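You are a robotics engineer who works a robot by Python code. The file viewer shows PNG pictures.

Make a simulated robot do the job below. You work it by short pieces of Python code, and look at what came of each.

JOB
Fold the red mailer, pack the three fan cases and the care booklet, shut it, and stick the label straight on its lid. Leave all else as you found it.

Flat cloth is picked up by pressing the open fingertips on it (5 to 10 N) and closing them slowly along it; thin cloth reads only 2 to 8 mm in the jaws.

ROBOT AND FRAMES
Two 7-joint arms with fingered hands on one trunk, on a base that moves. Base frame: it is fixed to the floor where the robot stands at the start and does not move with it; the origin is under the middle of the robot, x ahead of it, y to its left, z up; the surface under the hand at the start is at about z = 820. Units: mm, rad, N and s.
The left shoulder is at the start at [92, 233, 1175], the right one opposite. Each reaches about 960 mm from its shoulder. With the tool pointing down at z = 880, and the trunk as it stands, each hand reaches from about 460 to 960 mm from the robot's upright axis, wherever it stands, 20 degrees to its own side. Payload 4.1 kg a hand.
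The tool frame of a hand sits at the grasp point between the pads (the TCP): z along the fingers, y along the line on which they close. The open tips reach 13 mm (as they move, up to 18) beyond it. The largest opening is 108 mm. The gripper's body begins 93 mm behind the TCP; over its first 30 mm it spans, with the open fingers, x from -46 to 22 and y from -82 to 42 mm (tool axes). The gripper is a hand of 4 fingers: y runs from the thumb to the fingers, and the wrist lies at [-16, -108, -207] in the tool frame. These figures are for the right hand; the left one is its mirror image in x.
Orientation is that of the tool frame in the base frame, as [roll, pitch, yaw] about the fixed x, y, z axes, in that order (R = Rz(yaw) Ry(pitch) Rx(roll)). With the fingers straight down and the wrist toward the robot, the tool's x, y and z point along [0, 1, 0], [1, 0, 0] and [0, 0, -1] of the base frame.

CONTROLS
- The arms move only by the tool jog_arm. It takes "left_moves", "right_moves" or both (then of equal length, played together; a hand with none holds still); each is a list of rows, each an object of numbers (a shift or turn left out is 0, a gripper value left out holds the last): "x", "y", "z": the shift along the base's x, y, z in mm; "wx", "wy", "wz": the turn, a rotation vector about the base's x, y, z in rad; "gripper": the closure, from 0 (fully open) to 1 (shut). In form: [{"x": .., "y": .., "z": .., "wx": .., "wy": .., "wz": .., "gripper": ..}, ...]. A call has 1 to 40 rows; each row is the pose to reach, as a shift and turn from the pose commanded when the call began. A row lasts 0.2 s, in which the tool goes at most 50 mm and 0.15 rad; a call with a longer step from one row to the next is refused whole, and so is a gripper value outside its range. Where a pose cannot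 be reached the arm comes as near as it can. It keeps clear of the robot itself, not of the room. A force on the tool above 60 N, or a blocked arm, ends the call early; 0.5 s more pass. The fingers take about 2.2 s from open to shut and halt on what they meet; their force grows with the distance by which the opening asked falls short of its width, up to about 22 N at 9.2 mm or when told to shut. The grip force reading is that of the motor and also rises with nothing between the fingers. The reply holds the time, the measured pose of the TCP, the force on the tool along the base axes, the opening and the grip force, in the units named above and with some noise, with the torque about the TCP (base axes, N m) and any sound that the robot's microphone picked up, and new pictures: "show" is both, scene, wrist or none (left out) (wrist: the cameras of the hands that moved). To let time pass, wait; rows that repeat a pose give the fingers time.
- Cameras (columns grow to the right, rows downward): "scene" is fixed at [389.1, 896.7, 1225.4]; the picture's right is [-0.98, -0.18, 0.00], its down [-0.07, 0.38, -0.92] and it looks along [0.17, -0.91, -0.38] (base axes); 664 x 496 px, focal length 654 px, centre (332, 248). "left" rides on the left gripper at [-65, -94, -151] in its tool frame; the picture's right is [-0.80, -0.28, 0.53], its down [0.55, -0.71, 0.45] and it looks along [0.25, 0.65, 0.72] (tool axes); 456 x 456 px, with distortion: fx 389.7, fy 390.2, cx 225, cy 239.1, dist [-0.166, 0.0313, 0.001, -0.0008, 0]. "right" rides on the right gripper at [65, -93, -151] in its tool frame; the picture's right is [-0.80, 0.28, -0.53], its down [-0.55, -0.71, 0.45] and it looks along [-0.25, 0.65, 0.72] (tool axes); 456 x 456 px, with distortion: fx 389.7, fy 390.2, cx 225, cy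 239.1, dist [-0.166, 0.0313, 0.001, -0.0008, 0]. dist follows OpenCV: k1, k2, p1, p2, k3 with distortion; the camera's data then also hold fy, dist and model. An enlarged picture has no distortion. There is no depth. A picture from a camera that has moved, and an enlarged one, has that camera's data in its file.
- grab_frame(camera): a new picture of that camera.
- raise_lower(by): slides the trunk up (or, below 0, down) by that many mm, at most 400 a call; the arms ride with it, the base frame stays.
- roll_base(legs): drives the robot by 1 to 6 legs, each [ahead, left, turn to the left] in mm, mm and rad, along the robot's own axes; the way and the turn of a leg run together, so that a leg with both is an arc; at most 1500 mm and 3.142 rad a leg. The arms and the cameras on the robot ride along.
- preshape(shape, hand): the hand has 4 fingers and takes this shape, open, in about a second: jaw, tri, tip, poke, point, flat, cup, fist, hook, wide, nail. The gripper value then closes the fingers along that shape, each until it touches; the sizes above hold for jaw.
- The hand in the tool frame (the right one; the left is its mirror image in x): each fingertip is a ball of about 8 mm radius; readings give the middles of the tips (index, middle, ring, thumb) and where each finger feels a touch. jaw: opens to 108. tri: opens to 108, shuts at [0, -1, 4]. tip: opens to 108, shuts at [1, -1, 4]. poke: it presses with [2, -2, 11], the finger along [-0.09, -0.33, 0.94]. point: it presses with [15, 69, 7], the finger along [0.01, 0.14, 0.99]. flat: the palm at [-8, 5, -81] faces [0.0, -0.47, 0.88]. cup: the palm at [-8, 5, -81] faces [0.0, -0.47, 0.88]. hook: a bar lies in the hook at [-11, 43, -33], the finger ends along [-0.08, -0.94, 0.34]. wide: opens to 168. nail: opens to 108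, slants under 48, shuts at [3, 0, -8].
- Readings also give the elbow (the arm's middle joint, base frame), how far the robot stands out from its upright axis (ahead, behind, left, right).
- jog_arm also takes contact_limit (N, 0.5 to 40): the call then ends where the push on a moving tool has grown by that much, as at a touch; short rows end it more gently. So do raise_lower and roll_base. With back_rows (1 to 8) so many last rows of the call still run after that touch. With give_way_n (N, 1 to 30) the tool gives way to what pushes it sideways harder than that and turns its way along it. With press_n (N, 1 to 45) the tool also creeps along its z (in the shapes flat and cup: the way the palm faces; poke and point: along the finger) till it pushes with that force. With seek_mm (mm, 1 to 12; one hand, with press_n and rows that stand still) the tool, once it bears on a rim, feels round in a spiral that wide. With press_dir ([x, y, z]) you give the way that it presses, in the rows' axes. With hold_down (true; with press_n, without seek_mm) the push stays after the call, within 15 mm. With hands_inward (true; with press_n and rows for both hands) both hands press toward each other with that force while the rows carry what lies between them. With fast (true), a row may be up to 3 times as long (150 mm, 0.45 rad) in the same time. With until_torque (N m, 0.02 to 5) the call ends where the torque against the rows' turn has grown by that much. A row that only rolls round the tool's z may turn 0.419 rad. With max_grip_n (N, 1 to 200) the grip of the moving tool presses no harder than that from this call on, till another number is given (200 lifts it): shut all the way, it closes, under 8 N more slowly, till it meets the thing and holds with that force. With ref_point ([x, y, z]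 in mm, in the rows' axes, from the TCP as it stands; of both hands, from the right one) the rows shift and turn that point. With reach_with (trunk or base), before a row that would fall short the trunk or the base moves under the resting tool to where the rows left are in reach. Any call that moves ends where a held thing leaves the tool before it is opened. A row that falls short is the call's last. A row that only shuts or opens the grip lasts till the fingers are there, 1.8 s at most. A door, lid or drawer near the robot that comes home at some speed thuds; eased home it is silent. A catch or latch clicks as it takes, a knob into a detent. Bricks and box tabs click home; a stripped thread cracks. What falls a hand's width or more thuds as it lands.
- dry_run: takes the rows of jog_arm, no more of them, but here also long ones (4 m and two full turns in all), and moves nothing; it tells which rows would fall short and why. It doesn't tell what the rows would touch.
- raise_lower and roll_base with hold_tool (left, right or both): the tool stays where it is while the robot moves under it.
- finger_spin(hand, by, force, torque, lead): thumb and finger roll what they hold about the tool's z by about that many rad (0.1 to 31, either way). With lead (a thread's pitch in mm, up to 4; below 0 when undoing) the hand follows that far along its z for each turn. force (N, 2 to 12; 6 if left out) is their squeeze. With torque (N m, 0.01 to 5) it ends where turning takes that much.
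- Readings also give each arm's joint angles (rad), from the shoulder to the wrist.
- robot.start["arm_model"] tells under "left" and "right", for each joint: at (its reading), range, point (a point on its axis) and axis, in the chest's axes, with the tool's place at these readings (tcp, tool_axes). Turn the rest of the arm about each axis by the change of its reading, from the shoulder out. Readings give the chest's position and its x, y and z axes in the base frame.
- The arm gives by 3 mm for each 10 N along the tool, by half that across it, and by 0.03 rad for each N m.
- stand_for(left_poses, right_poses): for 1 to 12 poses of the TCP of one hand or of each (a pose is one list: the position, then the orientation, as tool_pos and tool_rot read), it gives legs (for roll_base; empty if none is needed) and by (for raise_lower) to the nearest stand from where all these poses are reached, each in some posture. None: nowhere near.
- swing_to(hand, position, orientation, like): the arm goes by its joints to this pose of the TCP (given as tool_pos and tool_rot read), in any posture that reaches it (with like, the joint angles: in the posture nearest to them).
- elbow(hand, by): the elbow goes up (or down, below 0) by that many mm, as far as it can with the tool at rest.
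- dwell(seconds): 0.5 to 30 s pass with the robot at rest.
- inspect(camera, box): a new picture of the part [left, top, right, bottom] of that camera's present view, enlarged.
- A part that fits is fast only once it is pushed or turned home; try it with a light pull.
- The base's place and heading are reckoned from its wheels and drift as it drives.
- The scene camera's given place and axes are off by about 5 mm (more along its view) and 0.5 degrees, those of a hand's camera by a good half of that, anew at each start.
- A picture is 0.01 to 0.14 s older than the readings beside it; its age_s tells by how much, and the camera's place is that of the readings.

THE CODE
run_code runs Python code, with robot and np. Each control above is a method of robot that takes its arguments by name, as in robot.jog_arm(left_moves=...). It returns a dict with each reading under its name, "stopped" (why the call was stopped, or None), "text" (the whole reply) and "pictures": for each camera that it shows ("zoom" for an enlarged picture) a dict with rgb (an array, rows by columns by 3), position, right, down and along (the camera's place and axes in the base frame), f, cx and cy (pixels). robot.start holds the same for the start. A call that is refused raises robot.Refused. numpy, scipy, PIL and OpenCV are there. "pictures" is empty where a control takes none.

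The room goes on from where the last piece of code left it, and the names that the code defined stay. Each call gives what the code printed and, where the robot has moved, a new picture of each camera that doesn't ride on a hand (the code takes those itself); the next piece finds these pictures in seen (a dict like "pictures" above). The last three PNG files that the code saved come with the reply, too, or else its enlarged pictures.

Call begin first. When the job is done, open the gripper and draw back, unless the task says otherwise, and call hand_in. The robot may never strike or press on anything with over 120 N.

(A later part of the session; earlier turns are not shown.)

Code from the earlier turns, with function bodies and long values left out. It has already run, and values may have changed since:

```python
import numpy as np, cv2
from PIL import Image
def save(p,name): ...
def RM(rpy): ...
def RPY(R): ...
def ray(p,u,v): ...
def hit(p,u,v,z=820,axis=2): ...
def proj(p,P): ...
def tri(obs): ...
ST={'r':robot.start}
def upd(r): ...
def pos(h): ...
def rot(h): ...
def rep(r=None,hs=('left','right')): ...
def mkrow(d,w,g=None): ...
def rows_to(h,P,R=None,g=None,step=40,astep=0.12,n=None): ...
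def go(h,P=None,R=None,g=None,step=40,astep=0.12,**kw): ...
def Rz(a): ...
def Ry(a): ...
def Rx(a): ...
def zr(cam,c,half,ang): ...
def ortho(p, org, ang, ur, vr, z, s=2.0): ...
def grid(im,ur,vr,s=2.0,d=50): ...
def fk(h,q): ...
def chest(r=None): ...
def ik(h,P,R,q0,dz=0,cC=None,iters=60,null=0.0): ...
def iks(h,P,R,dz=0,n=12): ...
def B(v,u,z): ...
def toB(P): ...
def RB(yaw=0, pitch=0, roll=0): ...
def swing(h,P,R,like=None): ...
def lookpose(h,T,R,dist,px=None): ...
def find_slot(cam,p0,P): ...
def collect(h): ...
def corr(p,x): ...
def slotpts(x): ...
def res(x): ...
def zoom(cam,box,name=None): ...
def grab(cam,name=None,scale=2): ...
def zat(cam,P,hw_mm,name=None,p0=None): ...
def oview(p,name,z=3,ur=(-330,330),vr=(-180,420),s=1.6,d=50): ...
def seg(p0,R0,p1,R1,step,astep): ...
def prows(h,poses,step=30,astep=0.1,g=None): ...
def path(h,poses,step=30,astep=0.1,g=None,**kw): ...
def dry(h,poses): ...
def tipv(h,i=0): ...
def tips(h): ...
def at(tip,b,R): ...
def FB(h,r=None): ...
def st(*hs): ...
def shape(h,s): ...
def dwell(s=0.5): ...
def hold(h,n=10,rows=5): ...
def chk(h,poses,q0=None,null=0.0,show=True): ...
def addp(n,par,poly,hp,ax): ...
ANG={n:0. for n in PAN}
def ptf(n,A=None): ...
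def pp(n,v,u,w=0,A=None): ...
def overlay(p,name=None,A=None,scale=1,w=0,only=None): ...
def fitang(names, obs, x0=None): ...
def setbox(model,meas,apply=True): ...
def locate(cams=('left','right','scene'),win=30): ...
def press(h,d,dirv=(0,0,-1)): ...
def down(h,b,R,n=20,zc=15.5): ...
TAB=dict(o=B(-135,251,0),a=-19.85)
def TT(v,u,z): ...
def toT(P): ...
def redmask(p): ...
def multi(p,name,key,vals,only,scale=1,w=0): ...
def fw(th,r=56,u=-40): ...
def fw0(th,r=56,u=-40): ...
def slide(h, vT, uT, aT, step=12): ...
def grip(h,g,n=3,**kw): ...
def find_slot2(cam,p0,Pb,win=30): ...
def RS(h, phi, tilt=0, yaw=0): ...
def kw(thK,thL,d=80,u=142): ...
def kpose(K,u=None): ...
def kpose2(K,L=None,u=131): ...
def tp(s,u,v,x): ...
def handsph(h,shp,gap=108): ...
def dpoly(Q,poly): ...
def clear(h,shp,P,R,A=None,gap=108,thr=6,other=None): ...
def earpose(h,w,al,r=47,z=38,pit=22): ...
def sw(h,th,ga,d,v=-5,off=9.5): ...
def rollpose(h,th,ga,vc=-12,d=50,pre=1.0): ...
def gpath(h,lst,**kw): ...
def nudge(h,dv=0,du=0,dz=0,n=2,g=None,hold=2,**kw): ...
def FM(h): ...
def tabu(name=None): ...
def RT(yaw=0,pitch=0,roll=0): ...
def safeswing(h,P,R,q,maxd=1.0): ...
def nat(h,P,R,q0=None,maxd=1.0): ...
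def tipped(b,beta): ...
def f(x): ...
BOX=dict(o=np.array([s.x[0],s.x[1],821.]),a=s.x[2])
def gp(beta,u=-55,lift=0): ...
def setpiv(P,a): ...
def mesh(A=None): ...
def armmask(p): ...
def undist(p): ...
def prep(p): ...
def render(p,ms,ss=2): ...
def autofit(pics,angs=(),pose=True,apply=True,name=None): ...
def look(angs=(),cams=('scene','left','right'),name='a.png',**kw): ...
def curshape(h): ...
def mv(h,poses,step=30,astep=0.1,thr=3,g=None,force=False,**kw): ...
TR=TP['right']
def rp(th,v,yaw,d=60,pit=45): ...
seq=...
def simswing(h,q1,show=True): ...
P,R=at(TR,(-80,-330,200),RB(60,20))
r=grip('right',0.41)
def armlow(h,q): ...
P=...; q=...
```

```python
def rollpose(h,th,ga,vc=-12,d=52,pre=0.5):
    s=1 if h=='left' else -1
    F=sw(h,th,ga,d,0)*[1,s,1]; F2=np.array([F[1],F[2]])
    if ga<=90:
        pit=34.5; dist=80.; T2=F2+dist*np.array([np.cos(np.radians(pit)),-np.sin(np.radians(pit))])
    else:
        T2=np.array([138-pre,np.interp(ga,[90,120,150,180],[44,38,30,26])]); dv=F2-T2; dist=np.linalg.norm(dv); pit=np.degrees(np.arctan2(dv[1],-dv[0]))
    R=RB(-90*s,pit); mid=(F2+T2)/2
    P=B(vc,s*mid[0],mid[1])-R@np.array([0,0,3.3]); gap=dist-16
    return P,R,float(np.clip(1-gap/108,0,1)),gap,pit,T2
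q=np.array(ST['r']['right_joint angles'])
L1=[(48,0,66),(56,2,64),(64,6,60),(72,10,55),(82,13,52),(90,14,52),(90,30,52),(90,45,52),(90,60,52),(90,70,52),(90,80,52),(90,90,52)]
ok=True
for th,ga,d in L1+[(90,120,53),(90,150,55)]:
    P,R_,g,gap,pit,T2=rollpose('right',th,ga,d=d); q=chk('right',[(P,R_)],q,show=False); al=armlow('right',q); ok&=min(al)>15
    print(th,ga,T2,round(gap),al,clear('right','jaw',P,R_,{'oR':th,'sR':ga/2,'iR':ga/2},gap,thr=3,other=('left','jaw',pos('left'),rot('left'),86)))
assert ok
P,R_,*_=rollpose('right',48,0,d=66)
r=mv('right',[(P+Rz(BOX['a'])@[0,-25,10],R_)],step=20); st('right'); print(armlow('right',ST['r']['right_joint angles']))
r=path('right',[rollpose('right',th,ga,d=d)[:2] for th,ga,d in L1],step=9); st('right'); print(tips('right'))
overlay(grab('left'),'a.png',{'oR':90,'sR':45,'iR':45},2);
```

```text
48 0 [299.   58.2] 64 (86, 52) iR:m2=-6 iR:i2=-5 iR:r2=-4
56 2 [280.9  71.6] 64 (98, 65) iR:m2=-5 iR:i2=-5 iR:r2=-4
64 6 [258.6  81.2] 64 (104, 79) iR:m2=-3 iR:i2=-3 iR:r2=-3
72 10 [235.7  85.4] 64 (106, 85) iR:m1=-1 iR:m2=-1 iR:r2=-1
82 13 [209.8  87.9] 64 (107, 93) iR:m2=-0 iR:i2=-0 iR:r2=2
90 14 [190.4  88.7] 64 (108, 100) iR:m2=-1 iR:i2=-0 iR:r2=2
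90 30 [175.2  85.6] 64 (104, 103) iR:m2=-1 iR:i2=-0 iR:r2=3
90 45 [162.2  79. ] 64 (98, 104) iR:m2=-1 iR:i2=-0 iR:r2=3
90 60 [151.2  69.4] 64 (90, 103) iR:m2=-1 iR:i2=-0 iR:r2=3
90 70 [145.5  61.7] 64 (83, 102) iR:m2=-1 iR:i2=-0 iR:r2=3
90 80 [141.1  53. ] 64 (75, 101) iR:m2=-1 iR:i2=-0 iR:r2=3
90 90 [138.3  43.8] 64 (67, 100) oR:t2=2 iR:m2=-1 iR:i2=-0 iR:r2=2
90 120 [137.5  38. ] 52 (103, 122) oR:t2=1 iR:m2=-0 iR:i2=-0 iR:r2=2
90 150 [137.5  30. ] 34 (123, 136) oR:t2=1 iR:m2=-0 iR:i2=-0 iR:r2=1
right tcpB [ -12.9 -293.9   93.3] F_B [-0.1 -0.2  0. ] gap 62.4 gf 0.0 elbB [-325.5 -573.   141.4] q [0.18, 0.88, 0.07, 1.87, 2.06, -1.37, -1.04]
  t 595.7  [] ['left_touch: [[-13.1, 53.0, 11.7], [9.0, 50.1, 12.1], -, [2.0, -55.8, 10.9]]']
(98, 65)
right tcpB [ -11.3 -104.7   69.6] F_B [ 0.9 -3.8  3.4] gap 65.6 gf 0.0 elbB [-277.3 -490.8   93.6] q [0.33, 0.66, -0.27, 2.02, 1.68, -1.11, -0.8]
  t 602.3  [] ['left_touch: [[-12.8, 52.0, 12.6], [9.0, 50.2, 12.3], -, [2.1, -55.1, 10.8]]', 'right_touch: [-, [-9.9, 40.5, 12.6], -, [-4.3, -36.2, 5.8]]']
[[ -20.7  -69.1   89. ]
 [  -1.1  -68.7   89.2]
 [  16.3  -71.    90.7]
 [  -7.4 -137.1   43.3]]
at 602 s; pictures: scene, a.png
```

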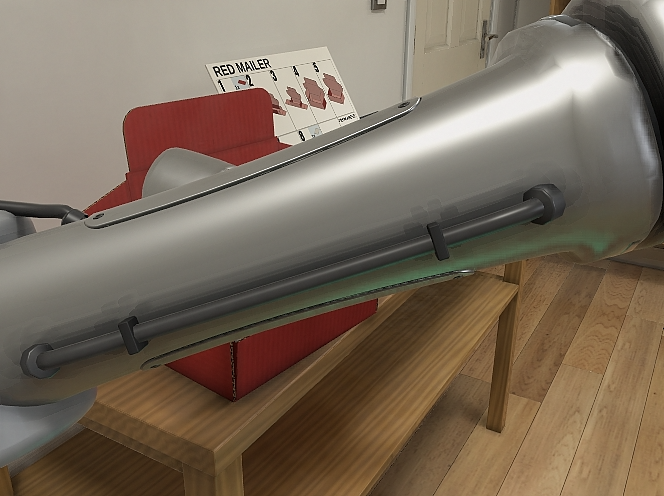

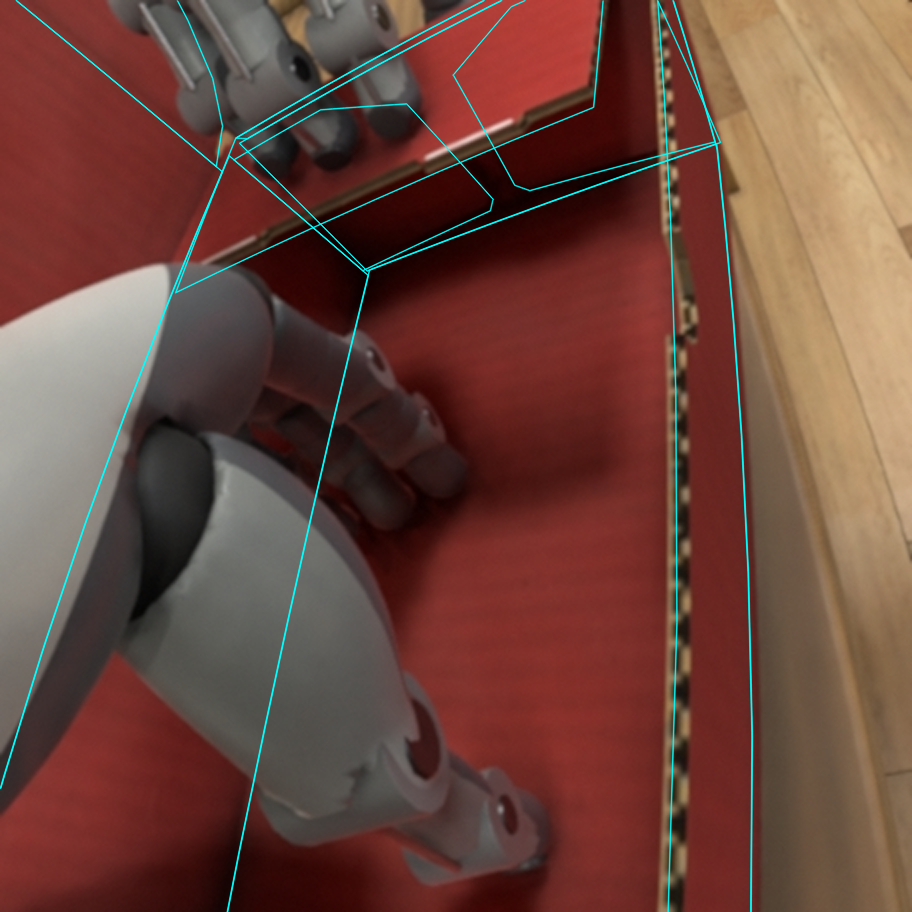

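```python
def tabu(cam='left',s=-1,name=None):
    z=zat(cam,B(30,s*112,5),40,name); im=z['rgb'].astype(int); m=(im.min(2)>140)&(im[...,0]-im[...,2]<55)
    n,lab,stt,cen=cv2.connectedComponentsWithStats(m.astype(np.uint8)); out=[]
    for i in range(1,n):
        b=toB(hit(z,*cen[i],826))
        if stt[i,4]>80 and abs(b[0]-38)<8 and 75<s*b[1]<130: out.append(b.round(1).tolist())
    return out
r=gpath('right',[rollpose('right',90,x,d=52+(x-90)*0.06,pre=-0.5)[:3] for x in (98,106,114,122,129,136,143,150,156,156)],max_grip_n=14); st('right');print(tips('right'),tabu(name='b.png'))
overlay(grab('left'),'a.png',{'oR':90,'sR':78,'iR':78},2);
```

```text
right tcpB [ -12.5 -116.5   32.1] F_B [ 1.1 -0.8  1.1] gap 36.5 gf 8.8 elbB [-207.6 -485.2  145.1] q [0.56, 0.72, -0.59, 2.09, 1.25, -1.35, -0.39]
  t 604.8  [] ['left_touch: [[-13.5, 53.0, 12.4], [9.8, 50.2, 11.9], -, [1.8, -55.5, 12.2]]', 'right_touch: [[9.2, 17.8, 5.4], -, [-26.1, 16.0, 3.7], [-1.0, -16.2, 1.7]]']
[[ -21.2  -93.3   28.9]
 [  -2.6  -91.7   29.5]
 [  14.3  -94.5   31.7]
 [ -11.5 -140.2   29.3]] [[43.8, -101.0, 5.0]]
at 605 s; pictures: scene, b.png, a.png
```

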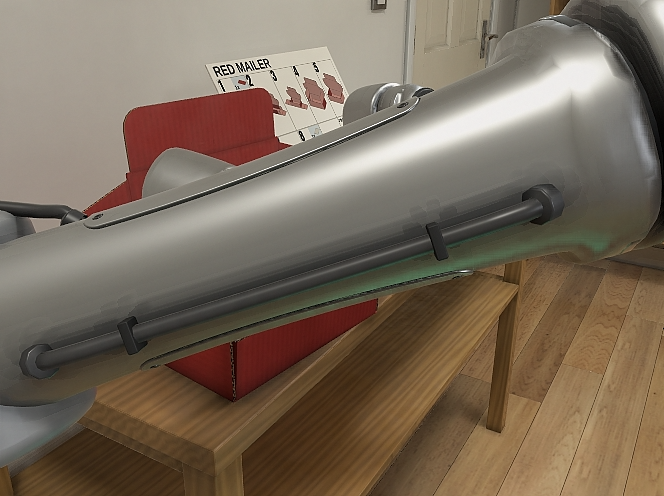

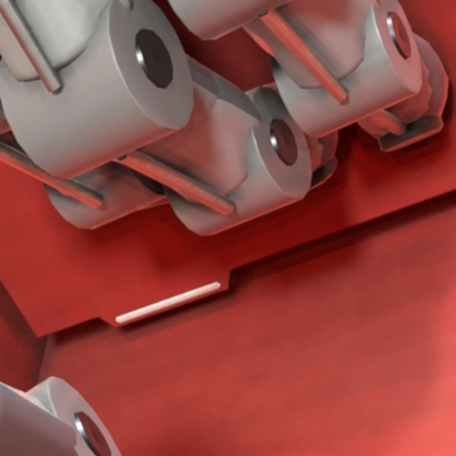

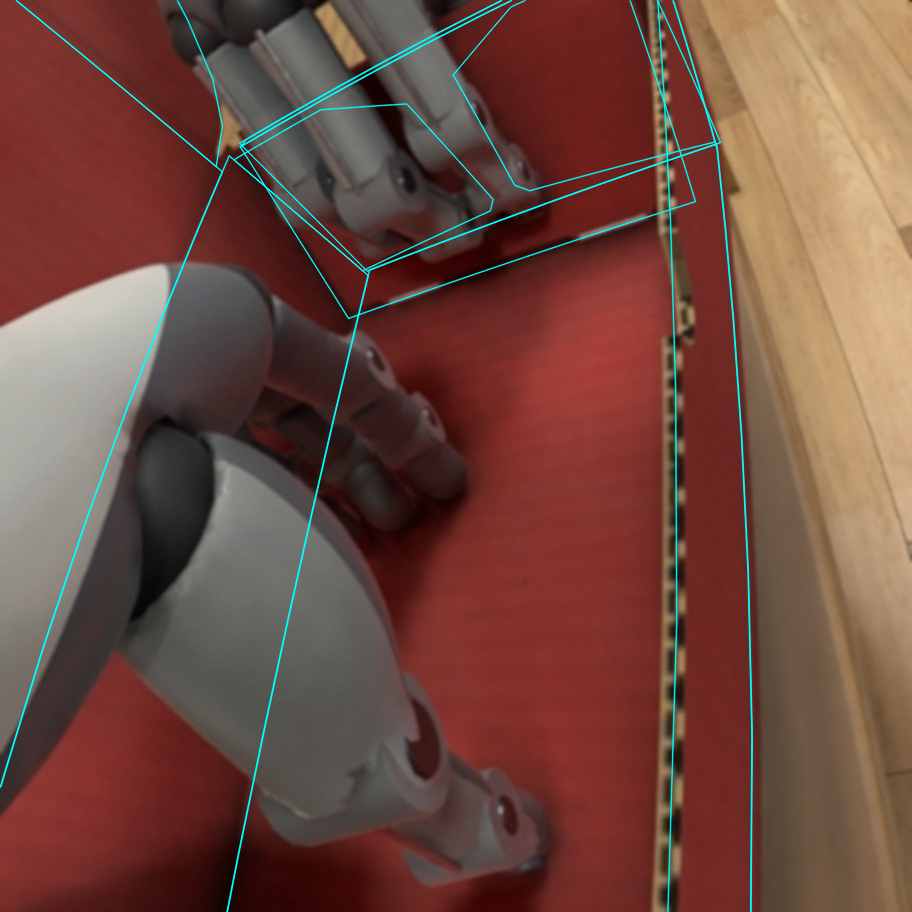

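```python
r=nudge('right',0,-4,1.5,3,g=1.0,hold=4,max_grip_n=30); st('right')
for k in range(8):
    f=FM('right'); gap=ST['r']['right_finger_gap']; print(k,f,gap,toB(pos('right')),tabu(),[l for l in ST['r']['text'].split('\n') if 'heard' in l])
    if gap<11.5: break
    du=np.clip((f[1]-5)*0.3,-3,3); dz=np.clip((f[2]+2)*0.4,-3,3)
    r=nudge('right',0,du,dz,2,g=1.0,hold=4)
zat('left',B(35,-122,5),25,'a.png');
```

```text
right tcpB [ -11.  -122.    32.7] F_B [ 2.7 -7.   0.7] gap 17.5 gf 21.6 elbB [-209.6 -486.   142.7] q [0.55, 0.73, -0.59, 2.09, 1.26, -1.35, -0.39]
  t 607.3  [] ['left_touch: [[-13.0, 52.5, 11.9], [8.6, 48.2, 12.3], -, [3.0, -56.6, 11.5]]', 'right_touch: [[8.6, 9.6, 4.7], [-9.8, 9.2, 3.7], [-27.2, 8.0, 0.3], [0.3, -11.5, 0.8]]']
0 [ 2.4 -6.1  0.4] 17.5 [ -11.  -122.    32.7] [[41.7, -109.8, 5.0]] []
1 [ 1.8 -5.1  0.1] 17.2 [ -13.  -123.5   32.5] [[42.7, -113.9, 5.0]] []
2 [ 1.3 -3.1 -0.6] 10.0 [ -12.  -127.1   32.5] [] []
at 611 s; pictures: scene, a.png
```

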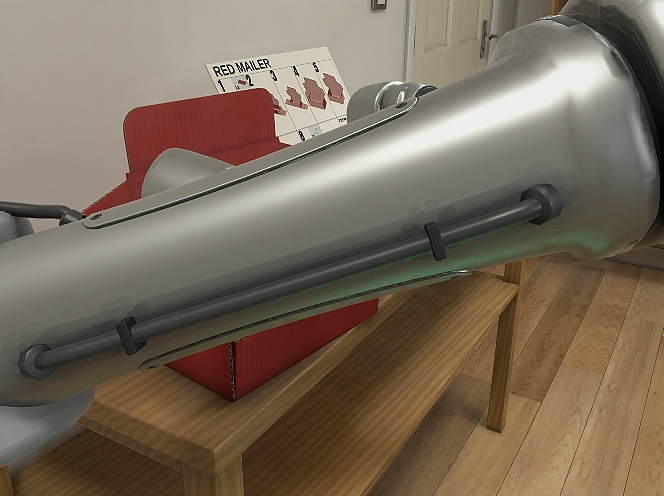

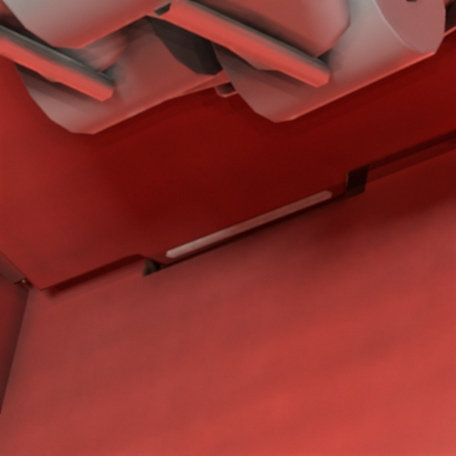

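```python
r=nudge('right',0,-1.5,-5,3,g=1.0,hold=4); st('right'); print(FM('right'))
r=nudge('right',0,0,-3,3,g=1.0,hold=5,max_grip_n=10); st('right'); print(FM('right'))
r=nudge('right',0,0,-2,3,g=1.0,hold=5,max_grip_n=6); st('right'); print(FM('right'))
zat('left',B(35,-122,5),25,'a.png')
```

```text
right tcpB [ -12.5 -127.1   32.2] F_B [ 0.4 -1.7  3.2] gap 9.5 gf 21.9 elbB [-212.4 -490.3  146.8] q [0.55, 0.74, -0.58, 2.09, 1.27, -1.34, -0.41]
  t 612.7  [] ['left_touch: [[-12.5, 53.4, 11.6], [9.5, 48.9, 12.3], -, [2.5, -56.6, 11.6]]', 'right_touch: [[8.4, 5.0, 4.4], [-9.1, 5.0, 3.0], [-27.2, 4.8, -0.9], [1.4, -4.6, 2.0]]']
[-0.5 -1.3  2.4]
right tcpB [ -12.1 -126.6   30.6] F_B [-0.8 -1.7  7.4] gap 11.5 gf 9.8 elbB [-214.9 -492.5  142.9] q [0.54, 0.74, -0.58, 2.09, 1.27, -1.34, -0.41]
  t 614.8  [] ['left_touch: [[-12.5, 53.5, 11.4], [9.7, 48.6, 11.5], -, [2.1, -55.9, 10.7]]', 'right_touch: [[9.9, 5.1, 3.4], [-8.7, 5.7, 1.9], [-26.4, 4.4, -0.8], [1.0, -4.8, 1.9]]']
[-0.9 -1.7  7.6]
right tcpB [ -11.  -127.1   27. ] F_B [-1.6 -0.5  4.3] gap 8.9 gf 6.2 elbB [-214.5 -490.6  144.1] q [0.54, 0.74, -0.58, 2.09, 1.26, -1.34, -0.42]
  t 616.9  [] ['left_touch: [[-13.5, 53.4, 13.1], [10.0, 49.5, 11.7], -, [2.3, -56.0, 10.9]]', 'right_touch: [[8.9, 3.7, 3.2], [-9.2, 3.8, 2.3], [-26.9, 3.7, 0.4], [0.4, -5.1, 2.4]]']
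[-0.9 -1.1  4.3]
at 617 s; pictures: scene, a.png
```

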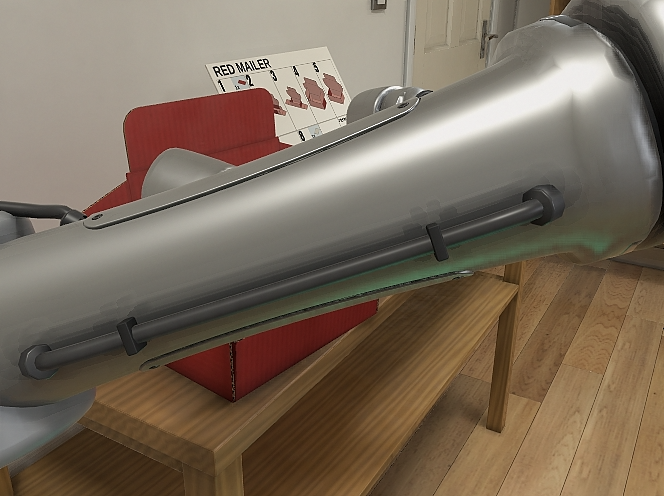

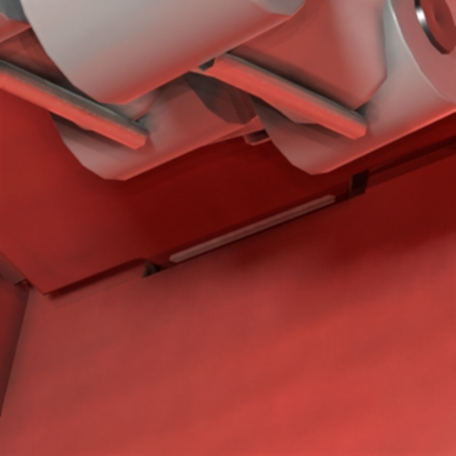

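```python
ims=[]
for gn in (4,2.5):
    r=nudge('right',0,0,-1.5,3,g=1.0,hold=6,max_grip_n=gn); st('right'); print(FM('right'))
    ims.append(zat('left',B(35,-122,5),25)['rgb'])
    if 'click' in r['text']: break
Image.fromarray(np.hstack(ims)).save('a.png')
```

```text
right tcpB [ -10.4 -125.9   23.6] F_B [ 0.2 -1.2  1.5] gap 9.5 gf 4.5 elbB [-215.1 -488.9  144.6] q [0.54, 0.74, -0.59, 2.08, 1.26, -1.33, -0.42]
  t 619.2  [] ['left_touch: [[-13.0, 52.9, 12.6], [10.0, 49.5, 12.1], -, [2.7, -56.2, 10.6]]', 'right_touch: [[8.4, 4.0, 3.4], [-10.0, 3.6, 2.2], [-27.4, 5.3, -0.4], [0.6, -4.5, 2.4]]']
[ 0. -1.  2.]
right tcpB [ -11.3 -127.7   22.1] F_B [1.5 0.3 1.2] gap 9.3 gf 2.9 elbB [-213.5 -491.3  140.7] q [0.53, 0.74, -0.59, 2.08, 1.26, -1.33, -0.42]
  t 621.5  [] ['left_touch: [[-13.4, 52.7, 12.4], [9.9, 49.5, 11.9], -, [1.8, -56.0, 11.2]]', 'right_touch: [[9.6, 4.9, 4.3], [-8.7, 5.0, 3.5], [-27.2, 5.3, -0.2], [0.9, -4.8, 2.6]]']
[0.8 0.8 1.6]
at 621 s; pictures: scene, a.png
```

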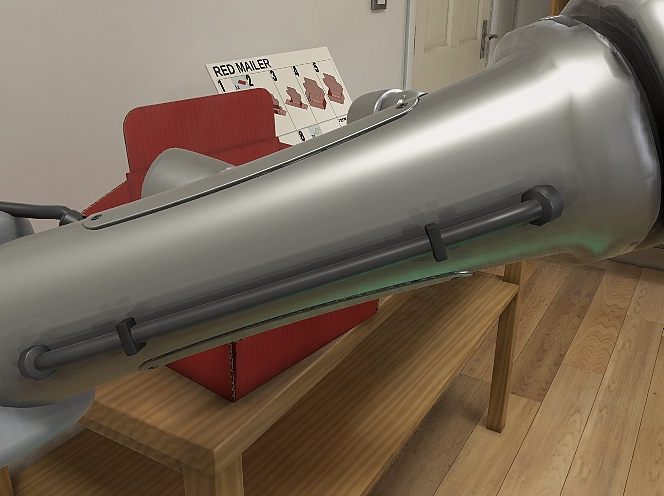

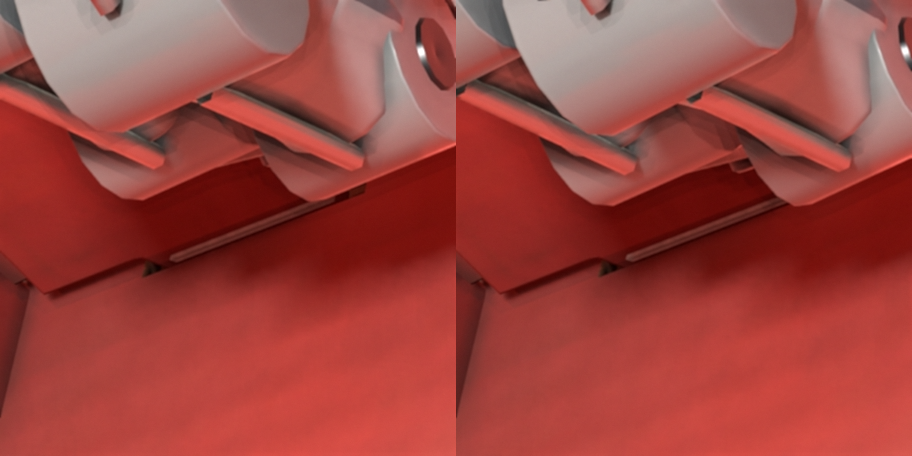

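```python
r=grip('right',0.84,4); st('right'); print(tips('right'))
a=zat('left',B(35,-122,5),25)['rgb']
Image.fromarray(a).save('a.png')
```

```text
right tcpB [ -11.9 -127.8   20.9] F_B [-0.5 -0.1  1.1] gap 16.5 gf 0.1 elbB [-213.5 -491.3  140.7] q [0.53, 0.74, -0.59, 2.08, 1.26, -1.33, -0.42]
  t 623.9  [] ['left_touch: [[-13.0, 53.3, 12.1], [9.6, 48.8, 12.3], -, [2.5, -55.4, 11.2]]']
[[ -21.  -111.7   15.3]
 [  -2.7 -111.3   17.2]
 [  15.2 -111.    20.7]
 [ -12.  -144.    17.6]]
at 624 s; pictures: scene, a.png
```

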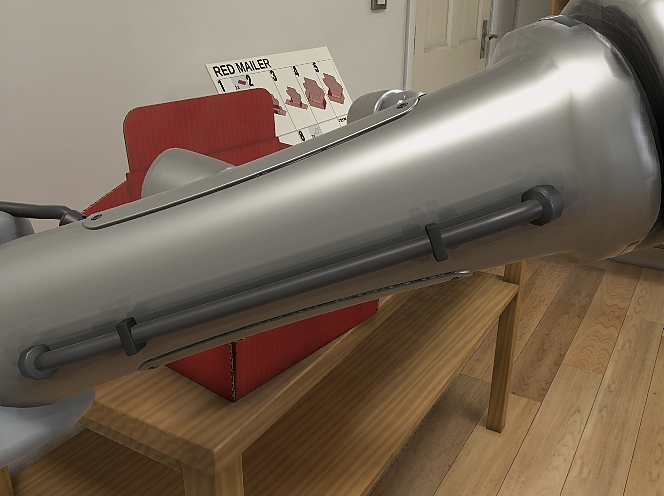

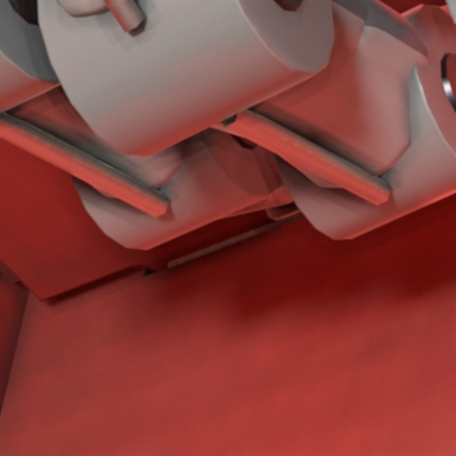

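```python
ANG.update(oR=90,sR=82,iR=98)
r=grip('right',0.6,3); r=nudge('right',0,0,80,5,hold=0); st('right')
ims=[zat('left',B(35,-122,5),25)['rgb']]
r=grip('right',0.0,3); R=RB(90,-8); Tm=tipv('right',1)
r=mv('right',[at(Tm,(0,-124.5,100),R)],step=15); print(tips('right'))
r=path('right',[at(Tm,(0,-124,80),R)],step=2,contact_limit=3); print(tips('right'))
for k in range(2):
    r=nudge('right',0,0,-3,3,hold=3); print(FM('right'),tips('right')[:3]); st('right')
    ims.append(zat('left',B(35,-122,5),25)['rgb'])
Image.fromarray(np.hstack(ims)).save('a.png')
```

```text
right tcpB [ -12.1 -128.4  101.3] F_B [ 0.8 -0.4  0.1] gap 41.2 gf 0.1 elbB [-190.5 -497.3  181.4] q [0.64, 0.79, -0.52, 2.16, 1.38, -1.42, -0.3]
  t 626.6  [] ['left_touch: [[-13.3, 52.6, 11.3], [9.5, 48.7, 11.8], -, [2.1, -55.9, 11.5]]']
[[ -17.8 -124.6  100.8]
 [   0.7 -124.8  100.7]
 [  18.7 -124.2  104.6]
 [  -2.1 -246.1  119.8]]
[[ -16.8 -120.9   82.7]
 [   1.2 -122.2   83.2]
 [  19.3 -121.7   86.9]
 [  -1.5 -243.6  102. ]]
[0.3 0.8 4.7] [[ -17.6 -122.7   82.3]
 [   0.9 -123.2   83. ]
 [  18.9 -122.6   86.7]]
right tcpB [  -8.7 -183.5   94.8] F_B [0.2 0.2 3.8] gap 104.7 gf 0.1 elbB [-192.2 -522.   205.8] q [0.65, 0.88, -0.53, 2.16, 1.41, -1.49, -0.32]
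  t 634.2  [] ['left_touch: [-, [8.1, 50.0, 13.5], -, [1.4, -55.0, 11.9]]', 'right_touch: [[8.7, 60.9, 10.2], [-10.8, 61.6, 10.3], -, -]']
[-0.4  2.6  5.2] [[ -17.2 -122.7   77.5]
 [   0.2 -121.6   77.4]
 [  18.2 -119.9   81.1]]
right tcpB [  -9.5 -180.8   89.2] F_B [0.8 4.5 4.4] gap 103.4 gf 0.0 elbB [-192.5 -522.6  201.9] q [0.65, 0.88, -0.53, 2.16, 1.4, -1.49, -0.32]
  t 635.9  [] ['left_touch: [-, [9.9, 51.0, 12.5], -, [1.8, -54.7, 11.3]]', 'right_touch: [[8.3, 55.2, 8.5], [-10.4, 55.9, 7.9], -, -]']
at 636 s; pictures: scene, a.png
```

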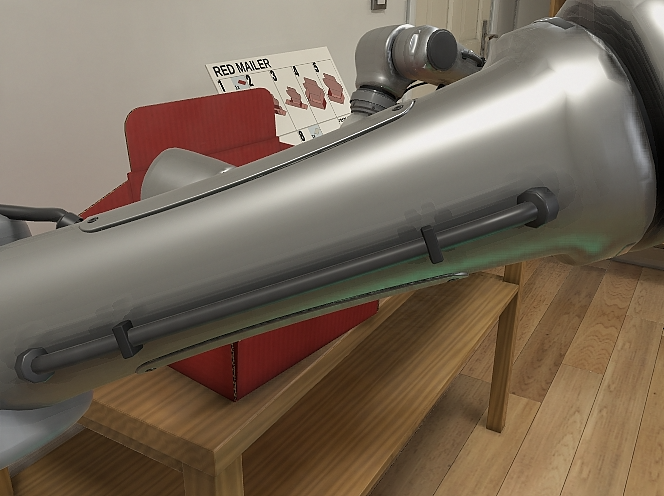

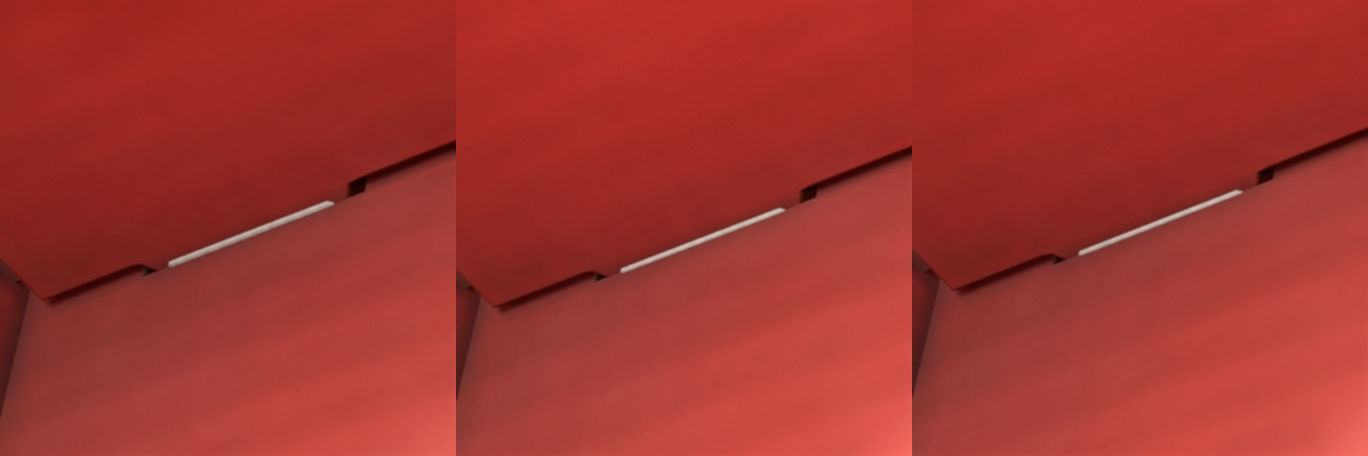

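```python
def upd(r):
    if 'left_tool_pos' in r: ST['r']=r
    for l in r['text'].split('\n'):
        if l.startswith('heard'): print('>>>',r.get('clock'),l)
    return r
r=nudge('right',0,0,16,3,hold=1)
t=tips('right')[1]; r=nudge('right',0,-127-t[1],0,1,hold=1); print(tips('right')[:3])
r=nudge('right',0,0,-16,8,hold=0,contact_limit=3); print(tips('right')[:3])
ims=[]
for k in range(3):
    r=nudge('right',0,0,-2.2,2,hold=3); print(FM('right'),tips('right')[:2].ravel())
    ims.append(zat('left',B(35,-122,5),25)['rgb'])
    if FM('right')[2]>13: break
r=nudge('right',0,0,30,3,hold=1); ims.append(zat('left',B(35,-122,5),25)['rgb'])
Image.fromarray(np.hstack(ims[-3:])).save('a.png')
```

```text
[[ -17.9 -128.5   92.8]
 [   0.3 -126.4   91.5]
 [  17.2 -126.    96.5]]
[[ -18.6 -126.    84.2]
 [   0.2 -126.2   82.6]
 [  17.5 -126.    87.1]]
[-0.2  1.2  2.7] [ -17.2 -127.7   82.1    2.  -126.2   81.5]
[-0.7  1.6  8.1] [ -17.8 -134.2   81.5    1.1 -126.9   80.5]
[-0.3  0.1 10.6] [ -17.5 -132.5   80.9    0.8 -125.4   80.1]
at 646 s; pictures: scene, a.png
```

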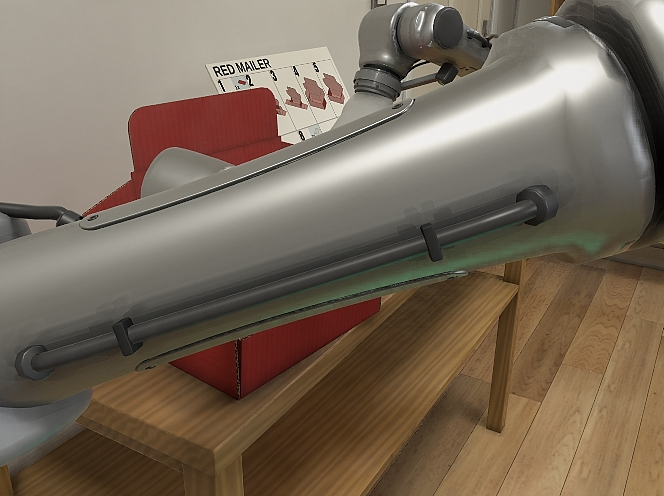

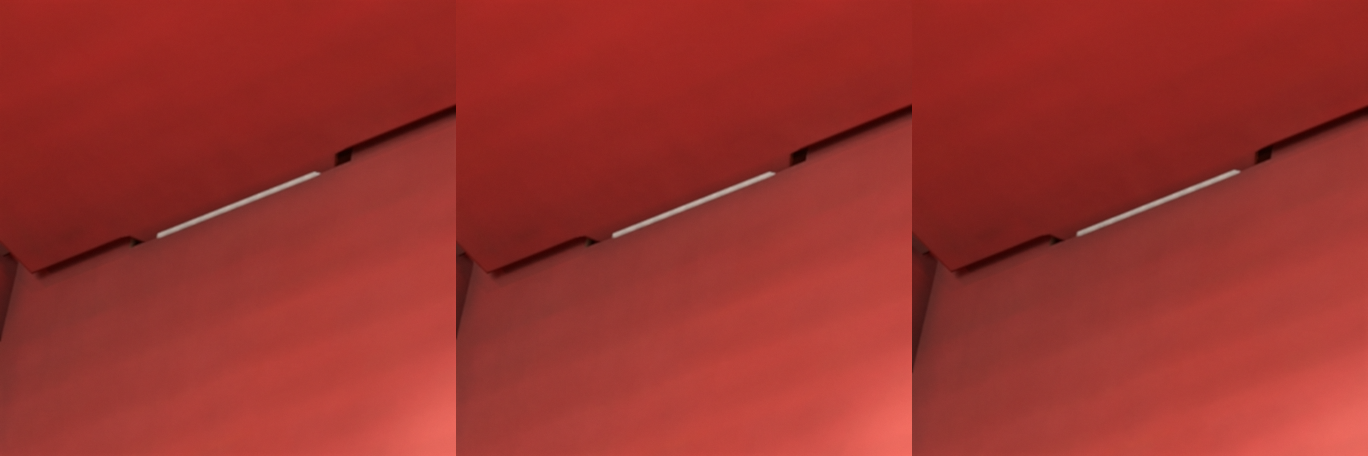

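```python
r=nudge('right',-20,-60,70,3,hold=0)
r=go('left',pos('left')+[0,0,25],step=10); r=go('left',B(-20,50,150),step=30)
look(('F','K','lid'),name=None)
R=RB(-85,10); P=lookpose('left',B(0,-120,3),R,330); print(toB(P))
r=mv('right',[(B(-60,-300,200),RB(70,0))])
r=mv('left',[(P,R)]); 
ims=[zat('left',B(v,-120,5),24)['rgb'] for v in (38,-38)]
r=mv('left',[(B(-60,260,200),RB(-70,0))])
R=RB(85,10); P=lookpose('right',B(0,120,3),R,330); r=mv('right',[(P,R)]); 
ims2=[zat('right',B(v,120,5),24)['rgb'][:,::-1] for v in (38,-38)]
Image.fromarray(np.vstack([np.hstack(ims),np.hstack(ims2)])).save('a.png')
r=mv('right',[(B(-60,-260,200),RB(70,0))])
look(('F','K','lid','oL','oR'),name='b.png')
```

```text
fit dv,du [-1.9 -6.3] rot 0.15 {'F': 88.8, 'K': 85.5, 'lid': -0.1} rms 0.167
[50.6  7.1 96.1]
Traceback (most recent call last):
  File "code93", line 7, in <module>
    r=mv('left',[(P,R)]);
  File "code77", line 12, in mv
    if (bad and not force) or 'every row is in reach' not in t: raise RuntimeError(f'{bad[:6]} {t}')
                                                                ^^^^^^^^^^^^^^^^^^^^^^^^^^^^^^^^^^^^
RuntimeError: [([31.0, 21.0, 111.0], 'lid:r1=0 lid:r2=0 lid:r0=2'), ([41.0, 14.0, 104.0], 'lid:r1=-7 lid:r2=-7 lid:r0=-5 tuck:palm0=1'), ([51.0, 7.0, 96.0], 'lid:r0=-12 lid:palm0=-12 lid:r1=-12 tuck:wrist1=-11 tuck:wrist0=-10 tuck:palm0=-9')] every row is in reach
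left fingertips at the last pose, as now bent (base frame): [[617.0, 155.0, 922.0], [632.0, 149.0, 922.0], [650.0, 142.0, 926.0], [668.0, 241.0, 905.0]]
at 650 s; pictures: scene
```

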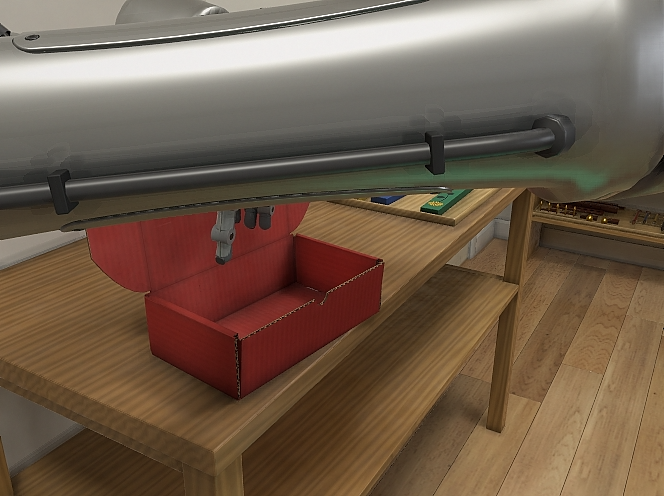

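```python
R=RB(-80,5); r=mv('left',[(B(5,30,115),R)]); 
ims=[zat('left',B(v,-120,5),24)['rgb'] for v in (38,-38)]
r=mv('left',[(B(-60,260,200),RB(-70,0))])
R=RB(80,5); r=mv('right',[(B(0,-100,140),R),(B(5,-30,115),R)]); 
ims2=[zat('right',B(v,120,5),24)['rgb'][:,::-1] for v in (38,-38)]
Image.fromarray(np.vstack([np.hstack(ims),np.hstack(ims2)])).save('a.png')
r=mv('right',[(B(-60,-260,200),RB(70,0))])
look(('F','K','lid','oL','oR'),name='b.png');
```

```text
fit dv,du [-0.5 -1.7] rot -0.01 {'F': 89.1, 'K': 83.8, 'lid': 3.0, 'oL': 92.1, 'oR': 90.4} rms 0.195
at 660 s; pictures: scene, a.png, b.png
```

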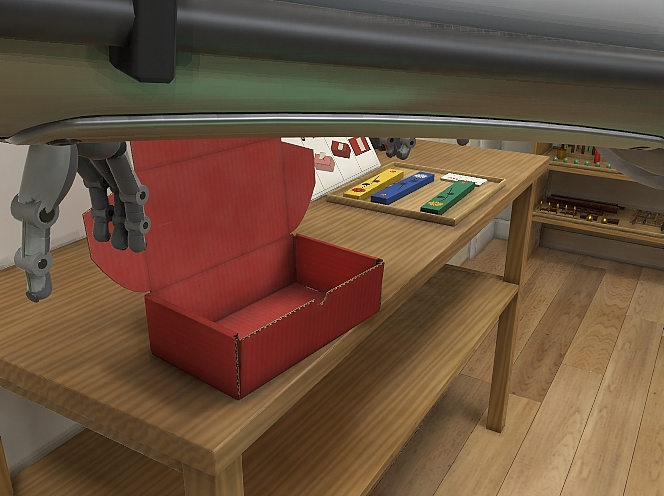

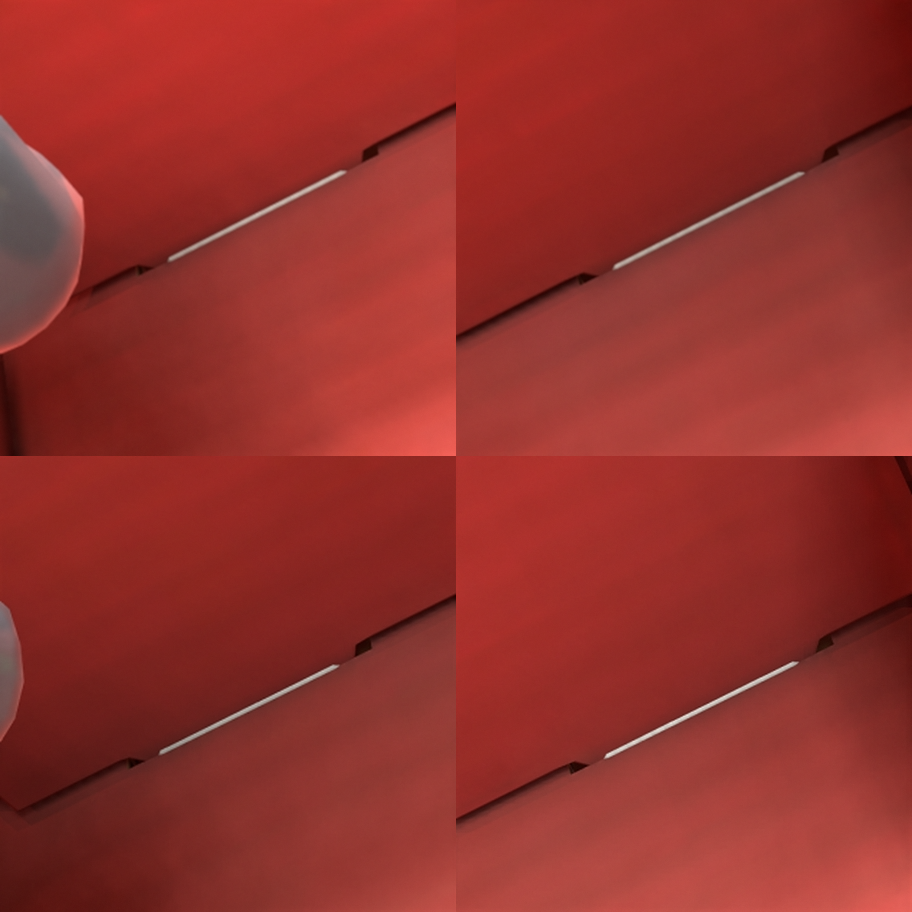

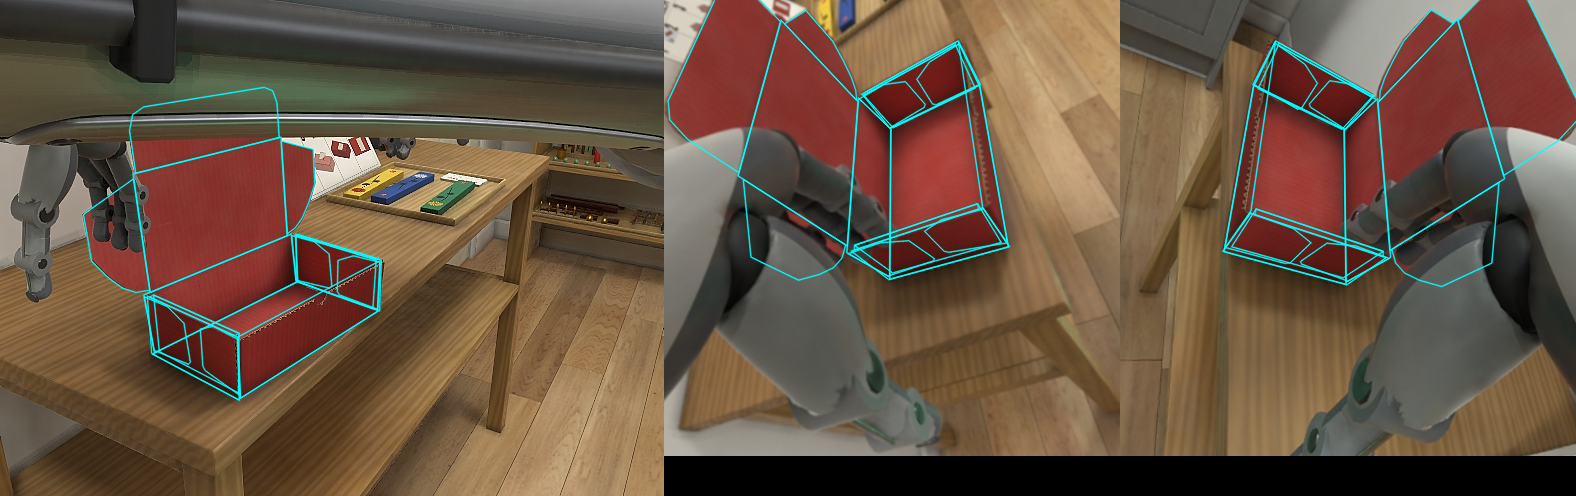

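```python
ANG.update(oL=90,oR=90,F=85)
TV=[]
for R,T_,d in [(RT(-15,-10),TT(160,-840,15),430),(RT(-50,-10),TT(160,-840,15),430)]:
    P=lookpose('right',T_,R,d,px=(135,225)); print(toT(P))
    chk('right',[(P,R)])
R=RT(-15,-10); P=lookpose('right',TT(160,-840,15),R,430,px=(135,225))
r=mv('right',[(TT(0,-620,220),RT(20,-5)),(P,R)]); st('right')
p=grab('right','a.png'); TV.append(p)
def tview(p,name,z,ur,vr,s=2.5,d=20):
    im=grid(ortho(p,TAB['o'][:2],TAB['a'],ur,vr,821+z,s),ur,vr,s,d)
    if name: Image.fromarray(im).save(name)
    return im
zt=zat('right',TT(160,-840,15),190,'b.png'); TV.append(zt)
zs=zat('scene',TT(160,-840,15),110,'c.png')
```

```text
[  26.2 -851.7  234.7]
  [-0.06, 1.65, 0.17, 1.76, 1.47, -1.24, 0.46] err 0.1 m 0.75 elb [-382.8 -659.7  410.5] wr [ -42.1 -648.8  457.3]
[  43.7 -772.9  234.7]
  [0.28, 1.53, -0.1, 2.0, 1.16, -1.63, 1.34] err 0.0 m 0.37 elb [-336.  -649.9  373.6] wr [ -26.8 -525.6  457.3]
right tcpB [  30.5 -640.7  234.6] F_B [0.4 0.5 0.6] gap 105.6 gf 0.0 elbB [-370.6 -659.8  345.9] q [0.04, 1.47, 0.27, 1.78, 1.33, -1.46, 0.44]
  t 664.1  [] []
at 664 s; pictures: scene, a.png, b.png, c.png
```

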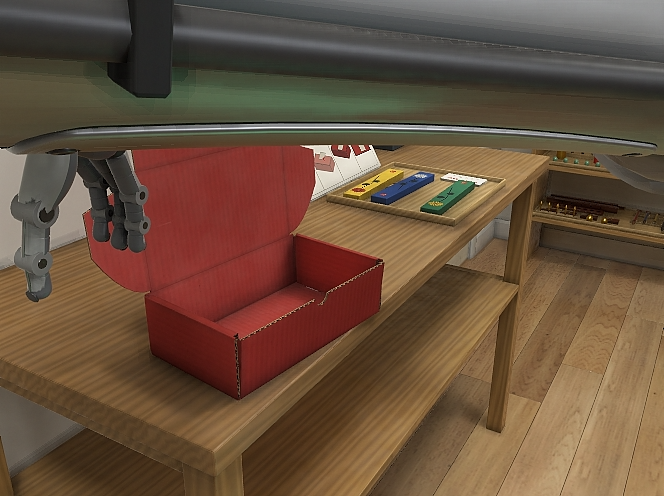

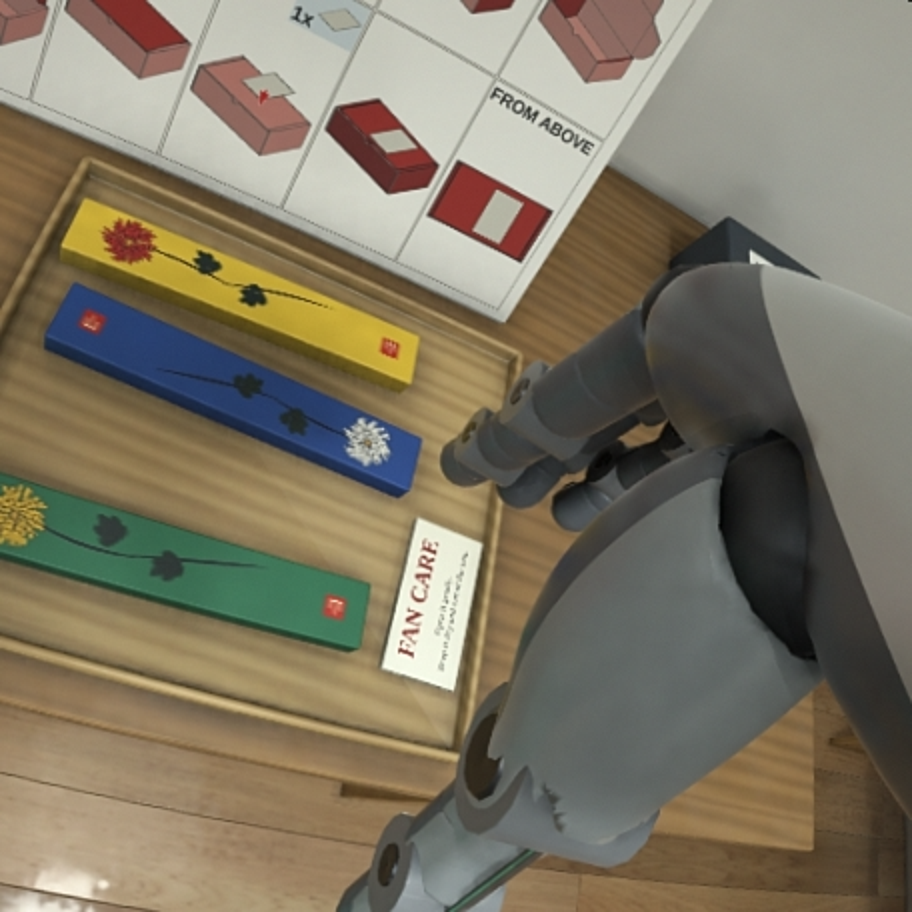

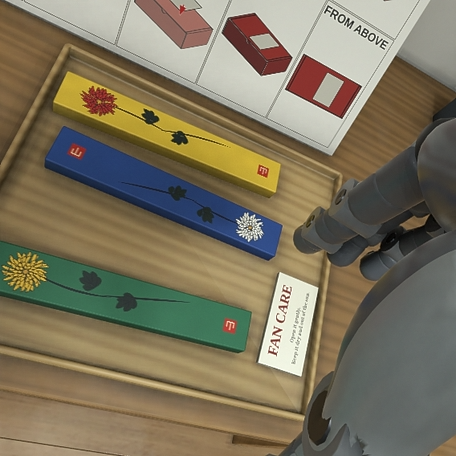

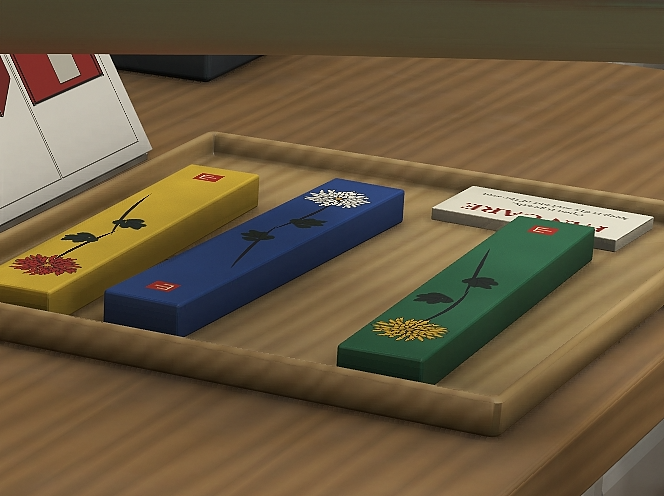

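```python
for n,a,b in [('Y fr',(281,166),(194,164)),('Y nr',(276,191),(259,175)),('Y nl',(53,102),(48,292)),('B fl',(64,126),(105,291)),('B fr',(282,227),(338,178)),('B nr',(275,257),(404,190)),('B nl',(46,162),(180,306)),('G fr',(252,310),(524,212)),('G nr',(246,351),(594,226)),
   ('K fl',(279,272),(432,207)),('K fr',(319,285),(473,186)),('K nr',(302,376),(654,217)),('K nl',(258,363),(615,240))]:
    X_,e=tri([(zt,*a),(zs,*b)]); print(n,toT(X_),np.round(e[0],1))
    if n in('K fl','K nl','B nl','B nr'):
        uv={'K fl':(432,219),'K nl':(615,252),'B nl':(180,337),'B nr':(403,221)}[n]; o,d=ray(zs,*uv); t=((X_-o)[:2]@d[:2])/(d[:2]@d[:2]); print('   bottom',toT(o+d*t))
R=RT(15,-15); P=lookpose('right',TT(150,-850,15),R,400,px=(125,225))
r=mv('right',[(P,R)]); st('right')
p2=grab('right'); z2=zat('right',TT(150,-850,15),185,p0=p2)
Image.fromarray(np.hstack([tview(z2,None,20,(-1040,-680),(0,310),2.2),tview(zt,None,20,(-1040,-680),(0,310),2.2)])).save('a.png')
```

```text
Y fr [ 261.4 -910.2   22.2] 0.3
Y nr [ 229.1 -910.2   22.2] 1.5
Y nl [ 227.1 -701.7   21.5] 0.5
B fl [ 208.9 -716.6   21.2] 1.0
B fr [ 194.1 -923.6   22.1] 0.4
B nr [ 160.9 -922.3   21.7] 0.5
   bottom [ 160.  -922.7    6.8]
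B nl [ 173.1 -715.5   20.5] 0.0
   bottom [ 172.7 -715.7    7.2]
G fr [ 101.1 -909.6   24.1] 2.8
G nr [  67.4 -912.1   21.6] 0.9
K fl [ 151.2 -932.9   12.6] 0.9
   bottom [ 150.  -933.3    6.6]
K fr [ 150.3 -978.3   12.5] 2.5
K nr [  60.1 -974.1   11.5] 1.6
K nl [  62.4 -928.9   11.6] 0.7
   bottom [  61.2 -929.3    6. ]
right tcpB [  91.  -709.3  220.2] F_B [ 0.  -0.4 -0.8] gap 105.6 gf 0.1 elbB [-258.7 -619.8  350.7] q [0.65, 1.37, -0.16, 1.12, 1.45, -1.6, -0.47]
  t 665.9  [] []
at 666 s; pictures: scene, a.png
```

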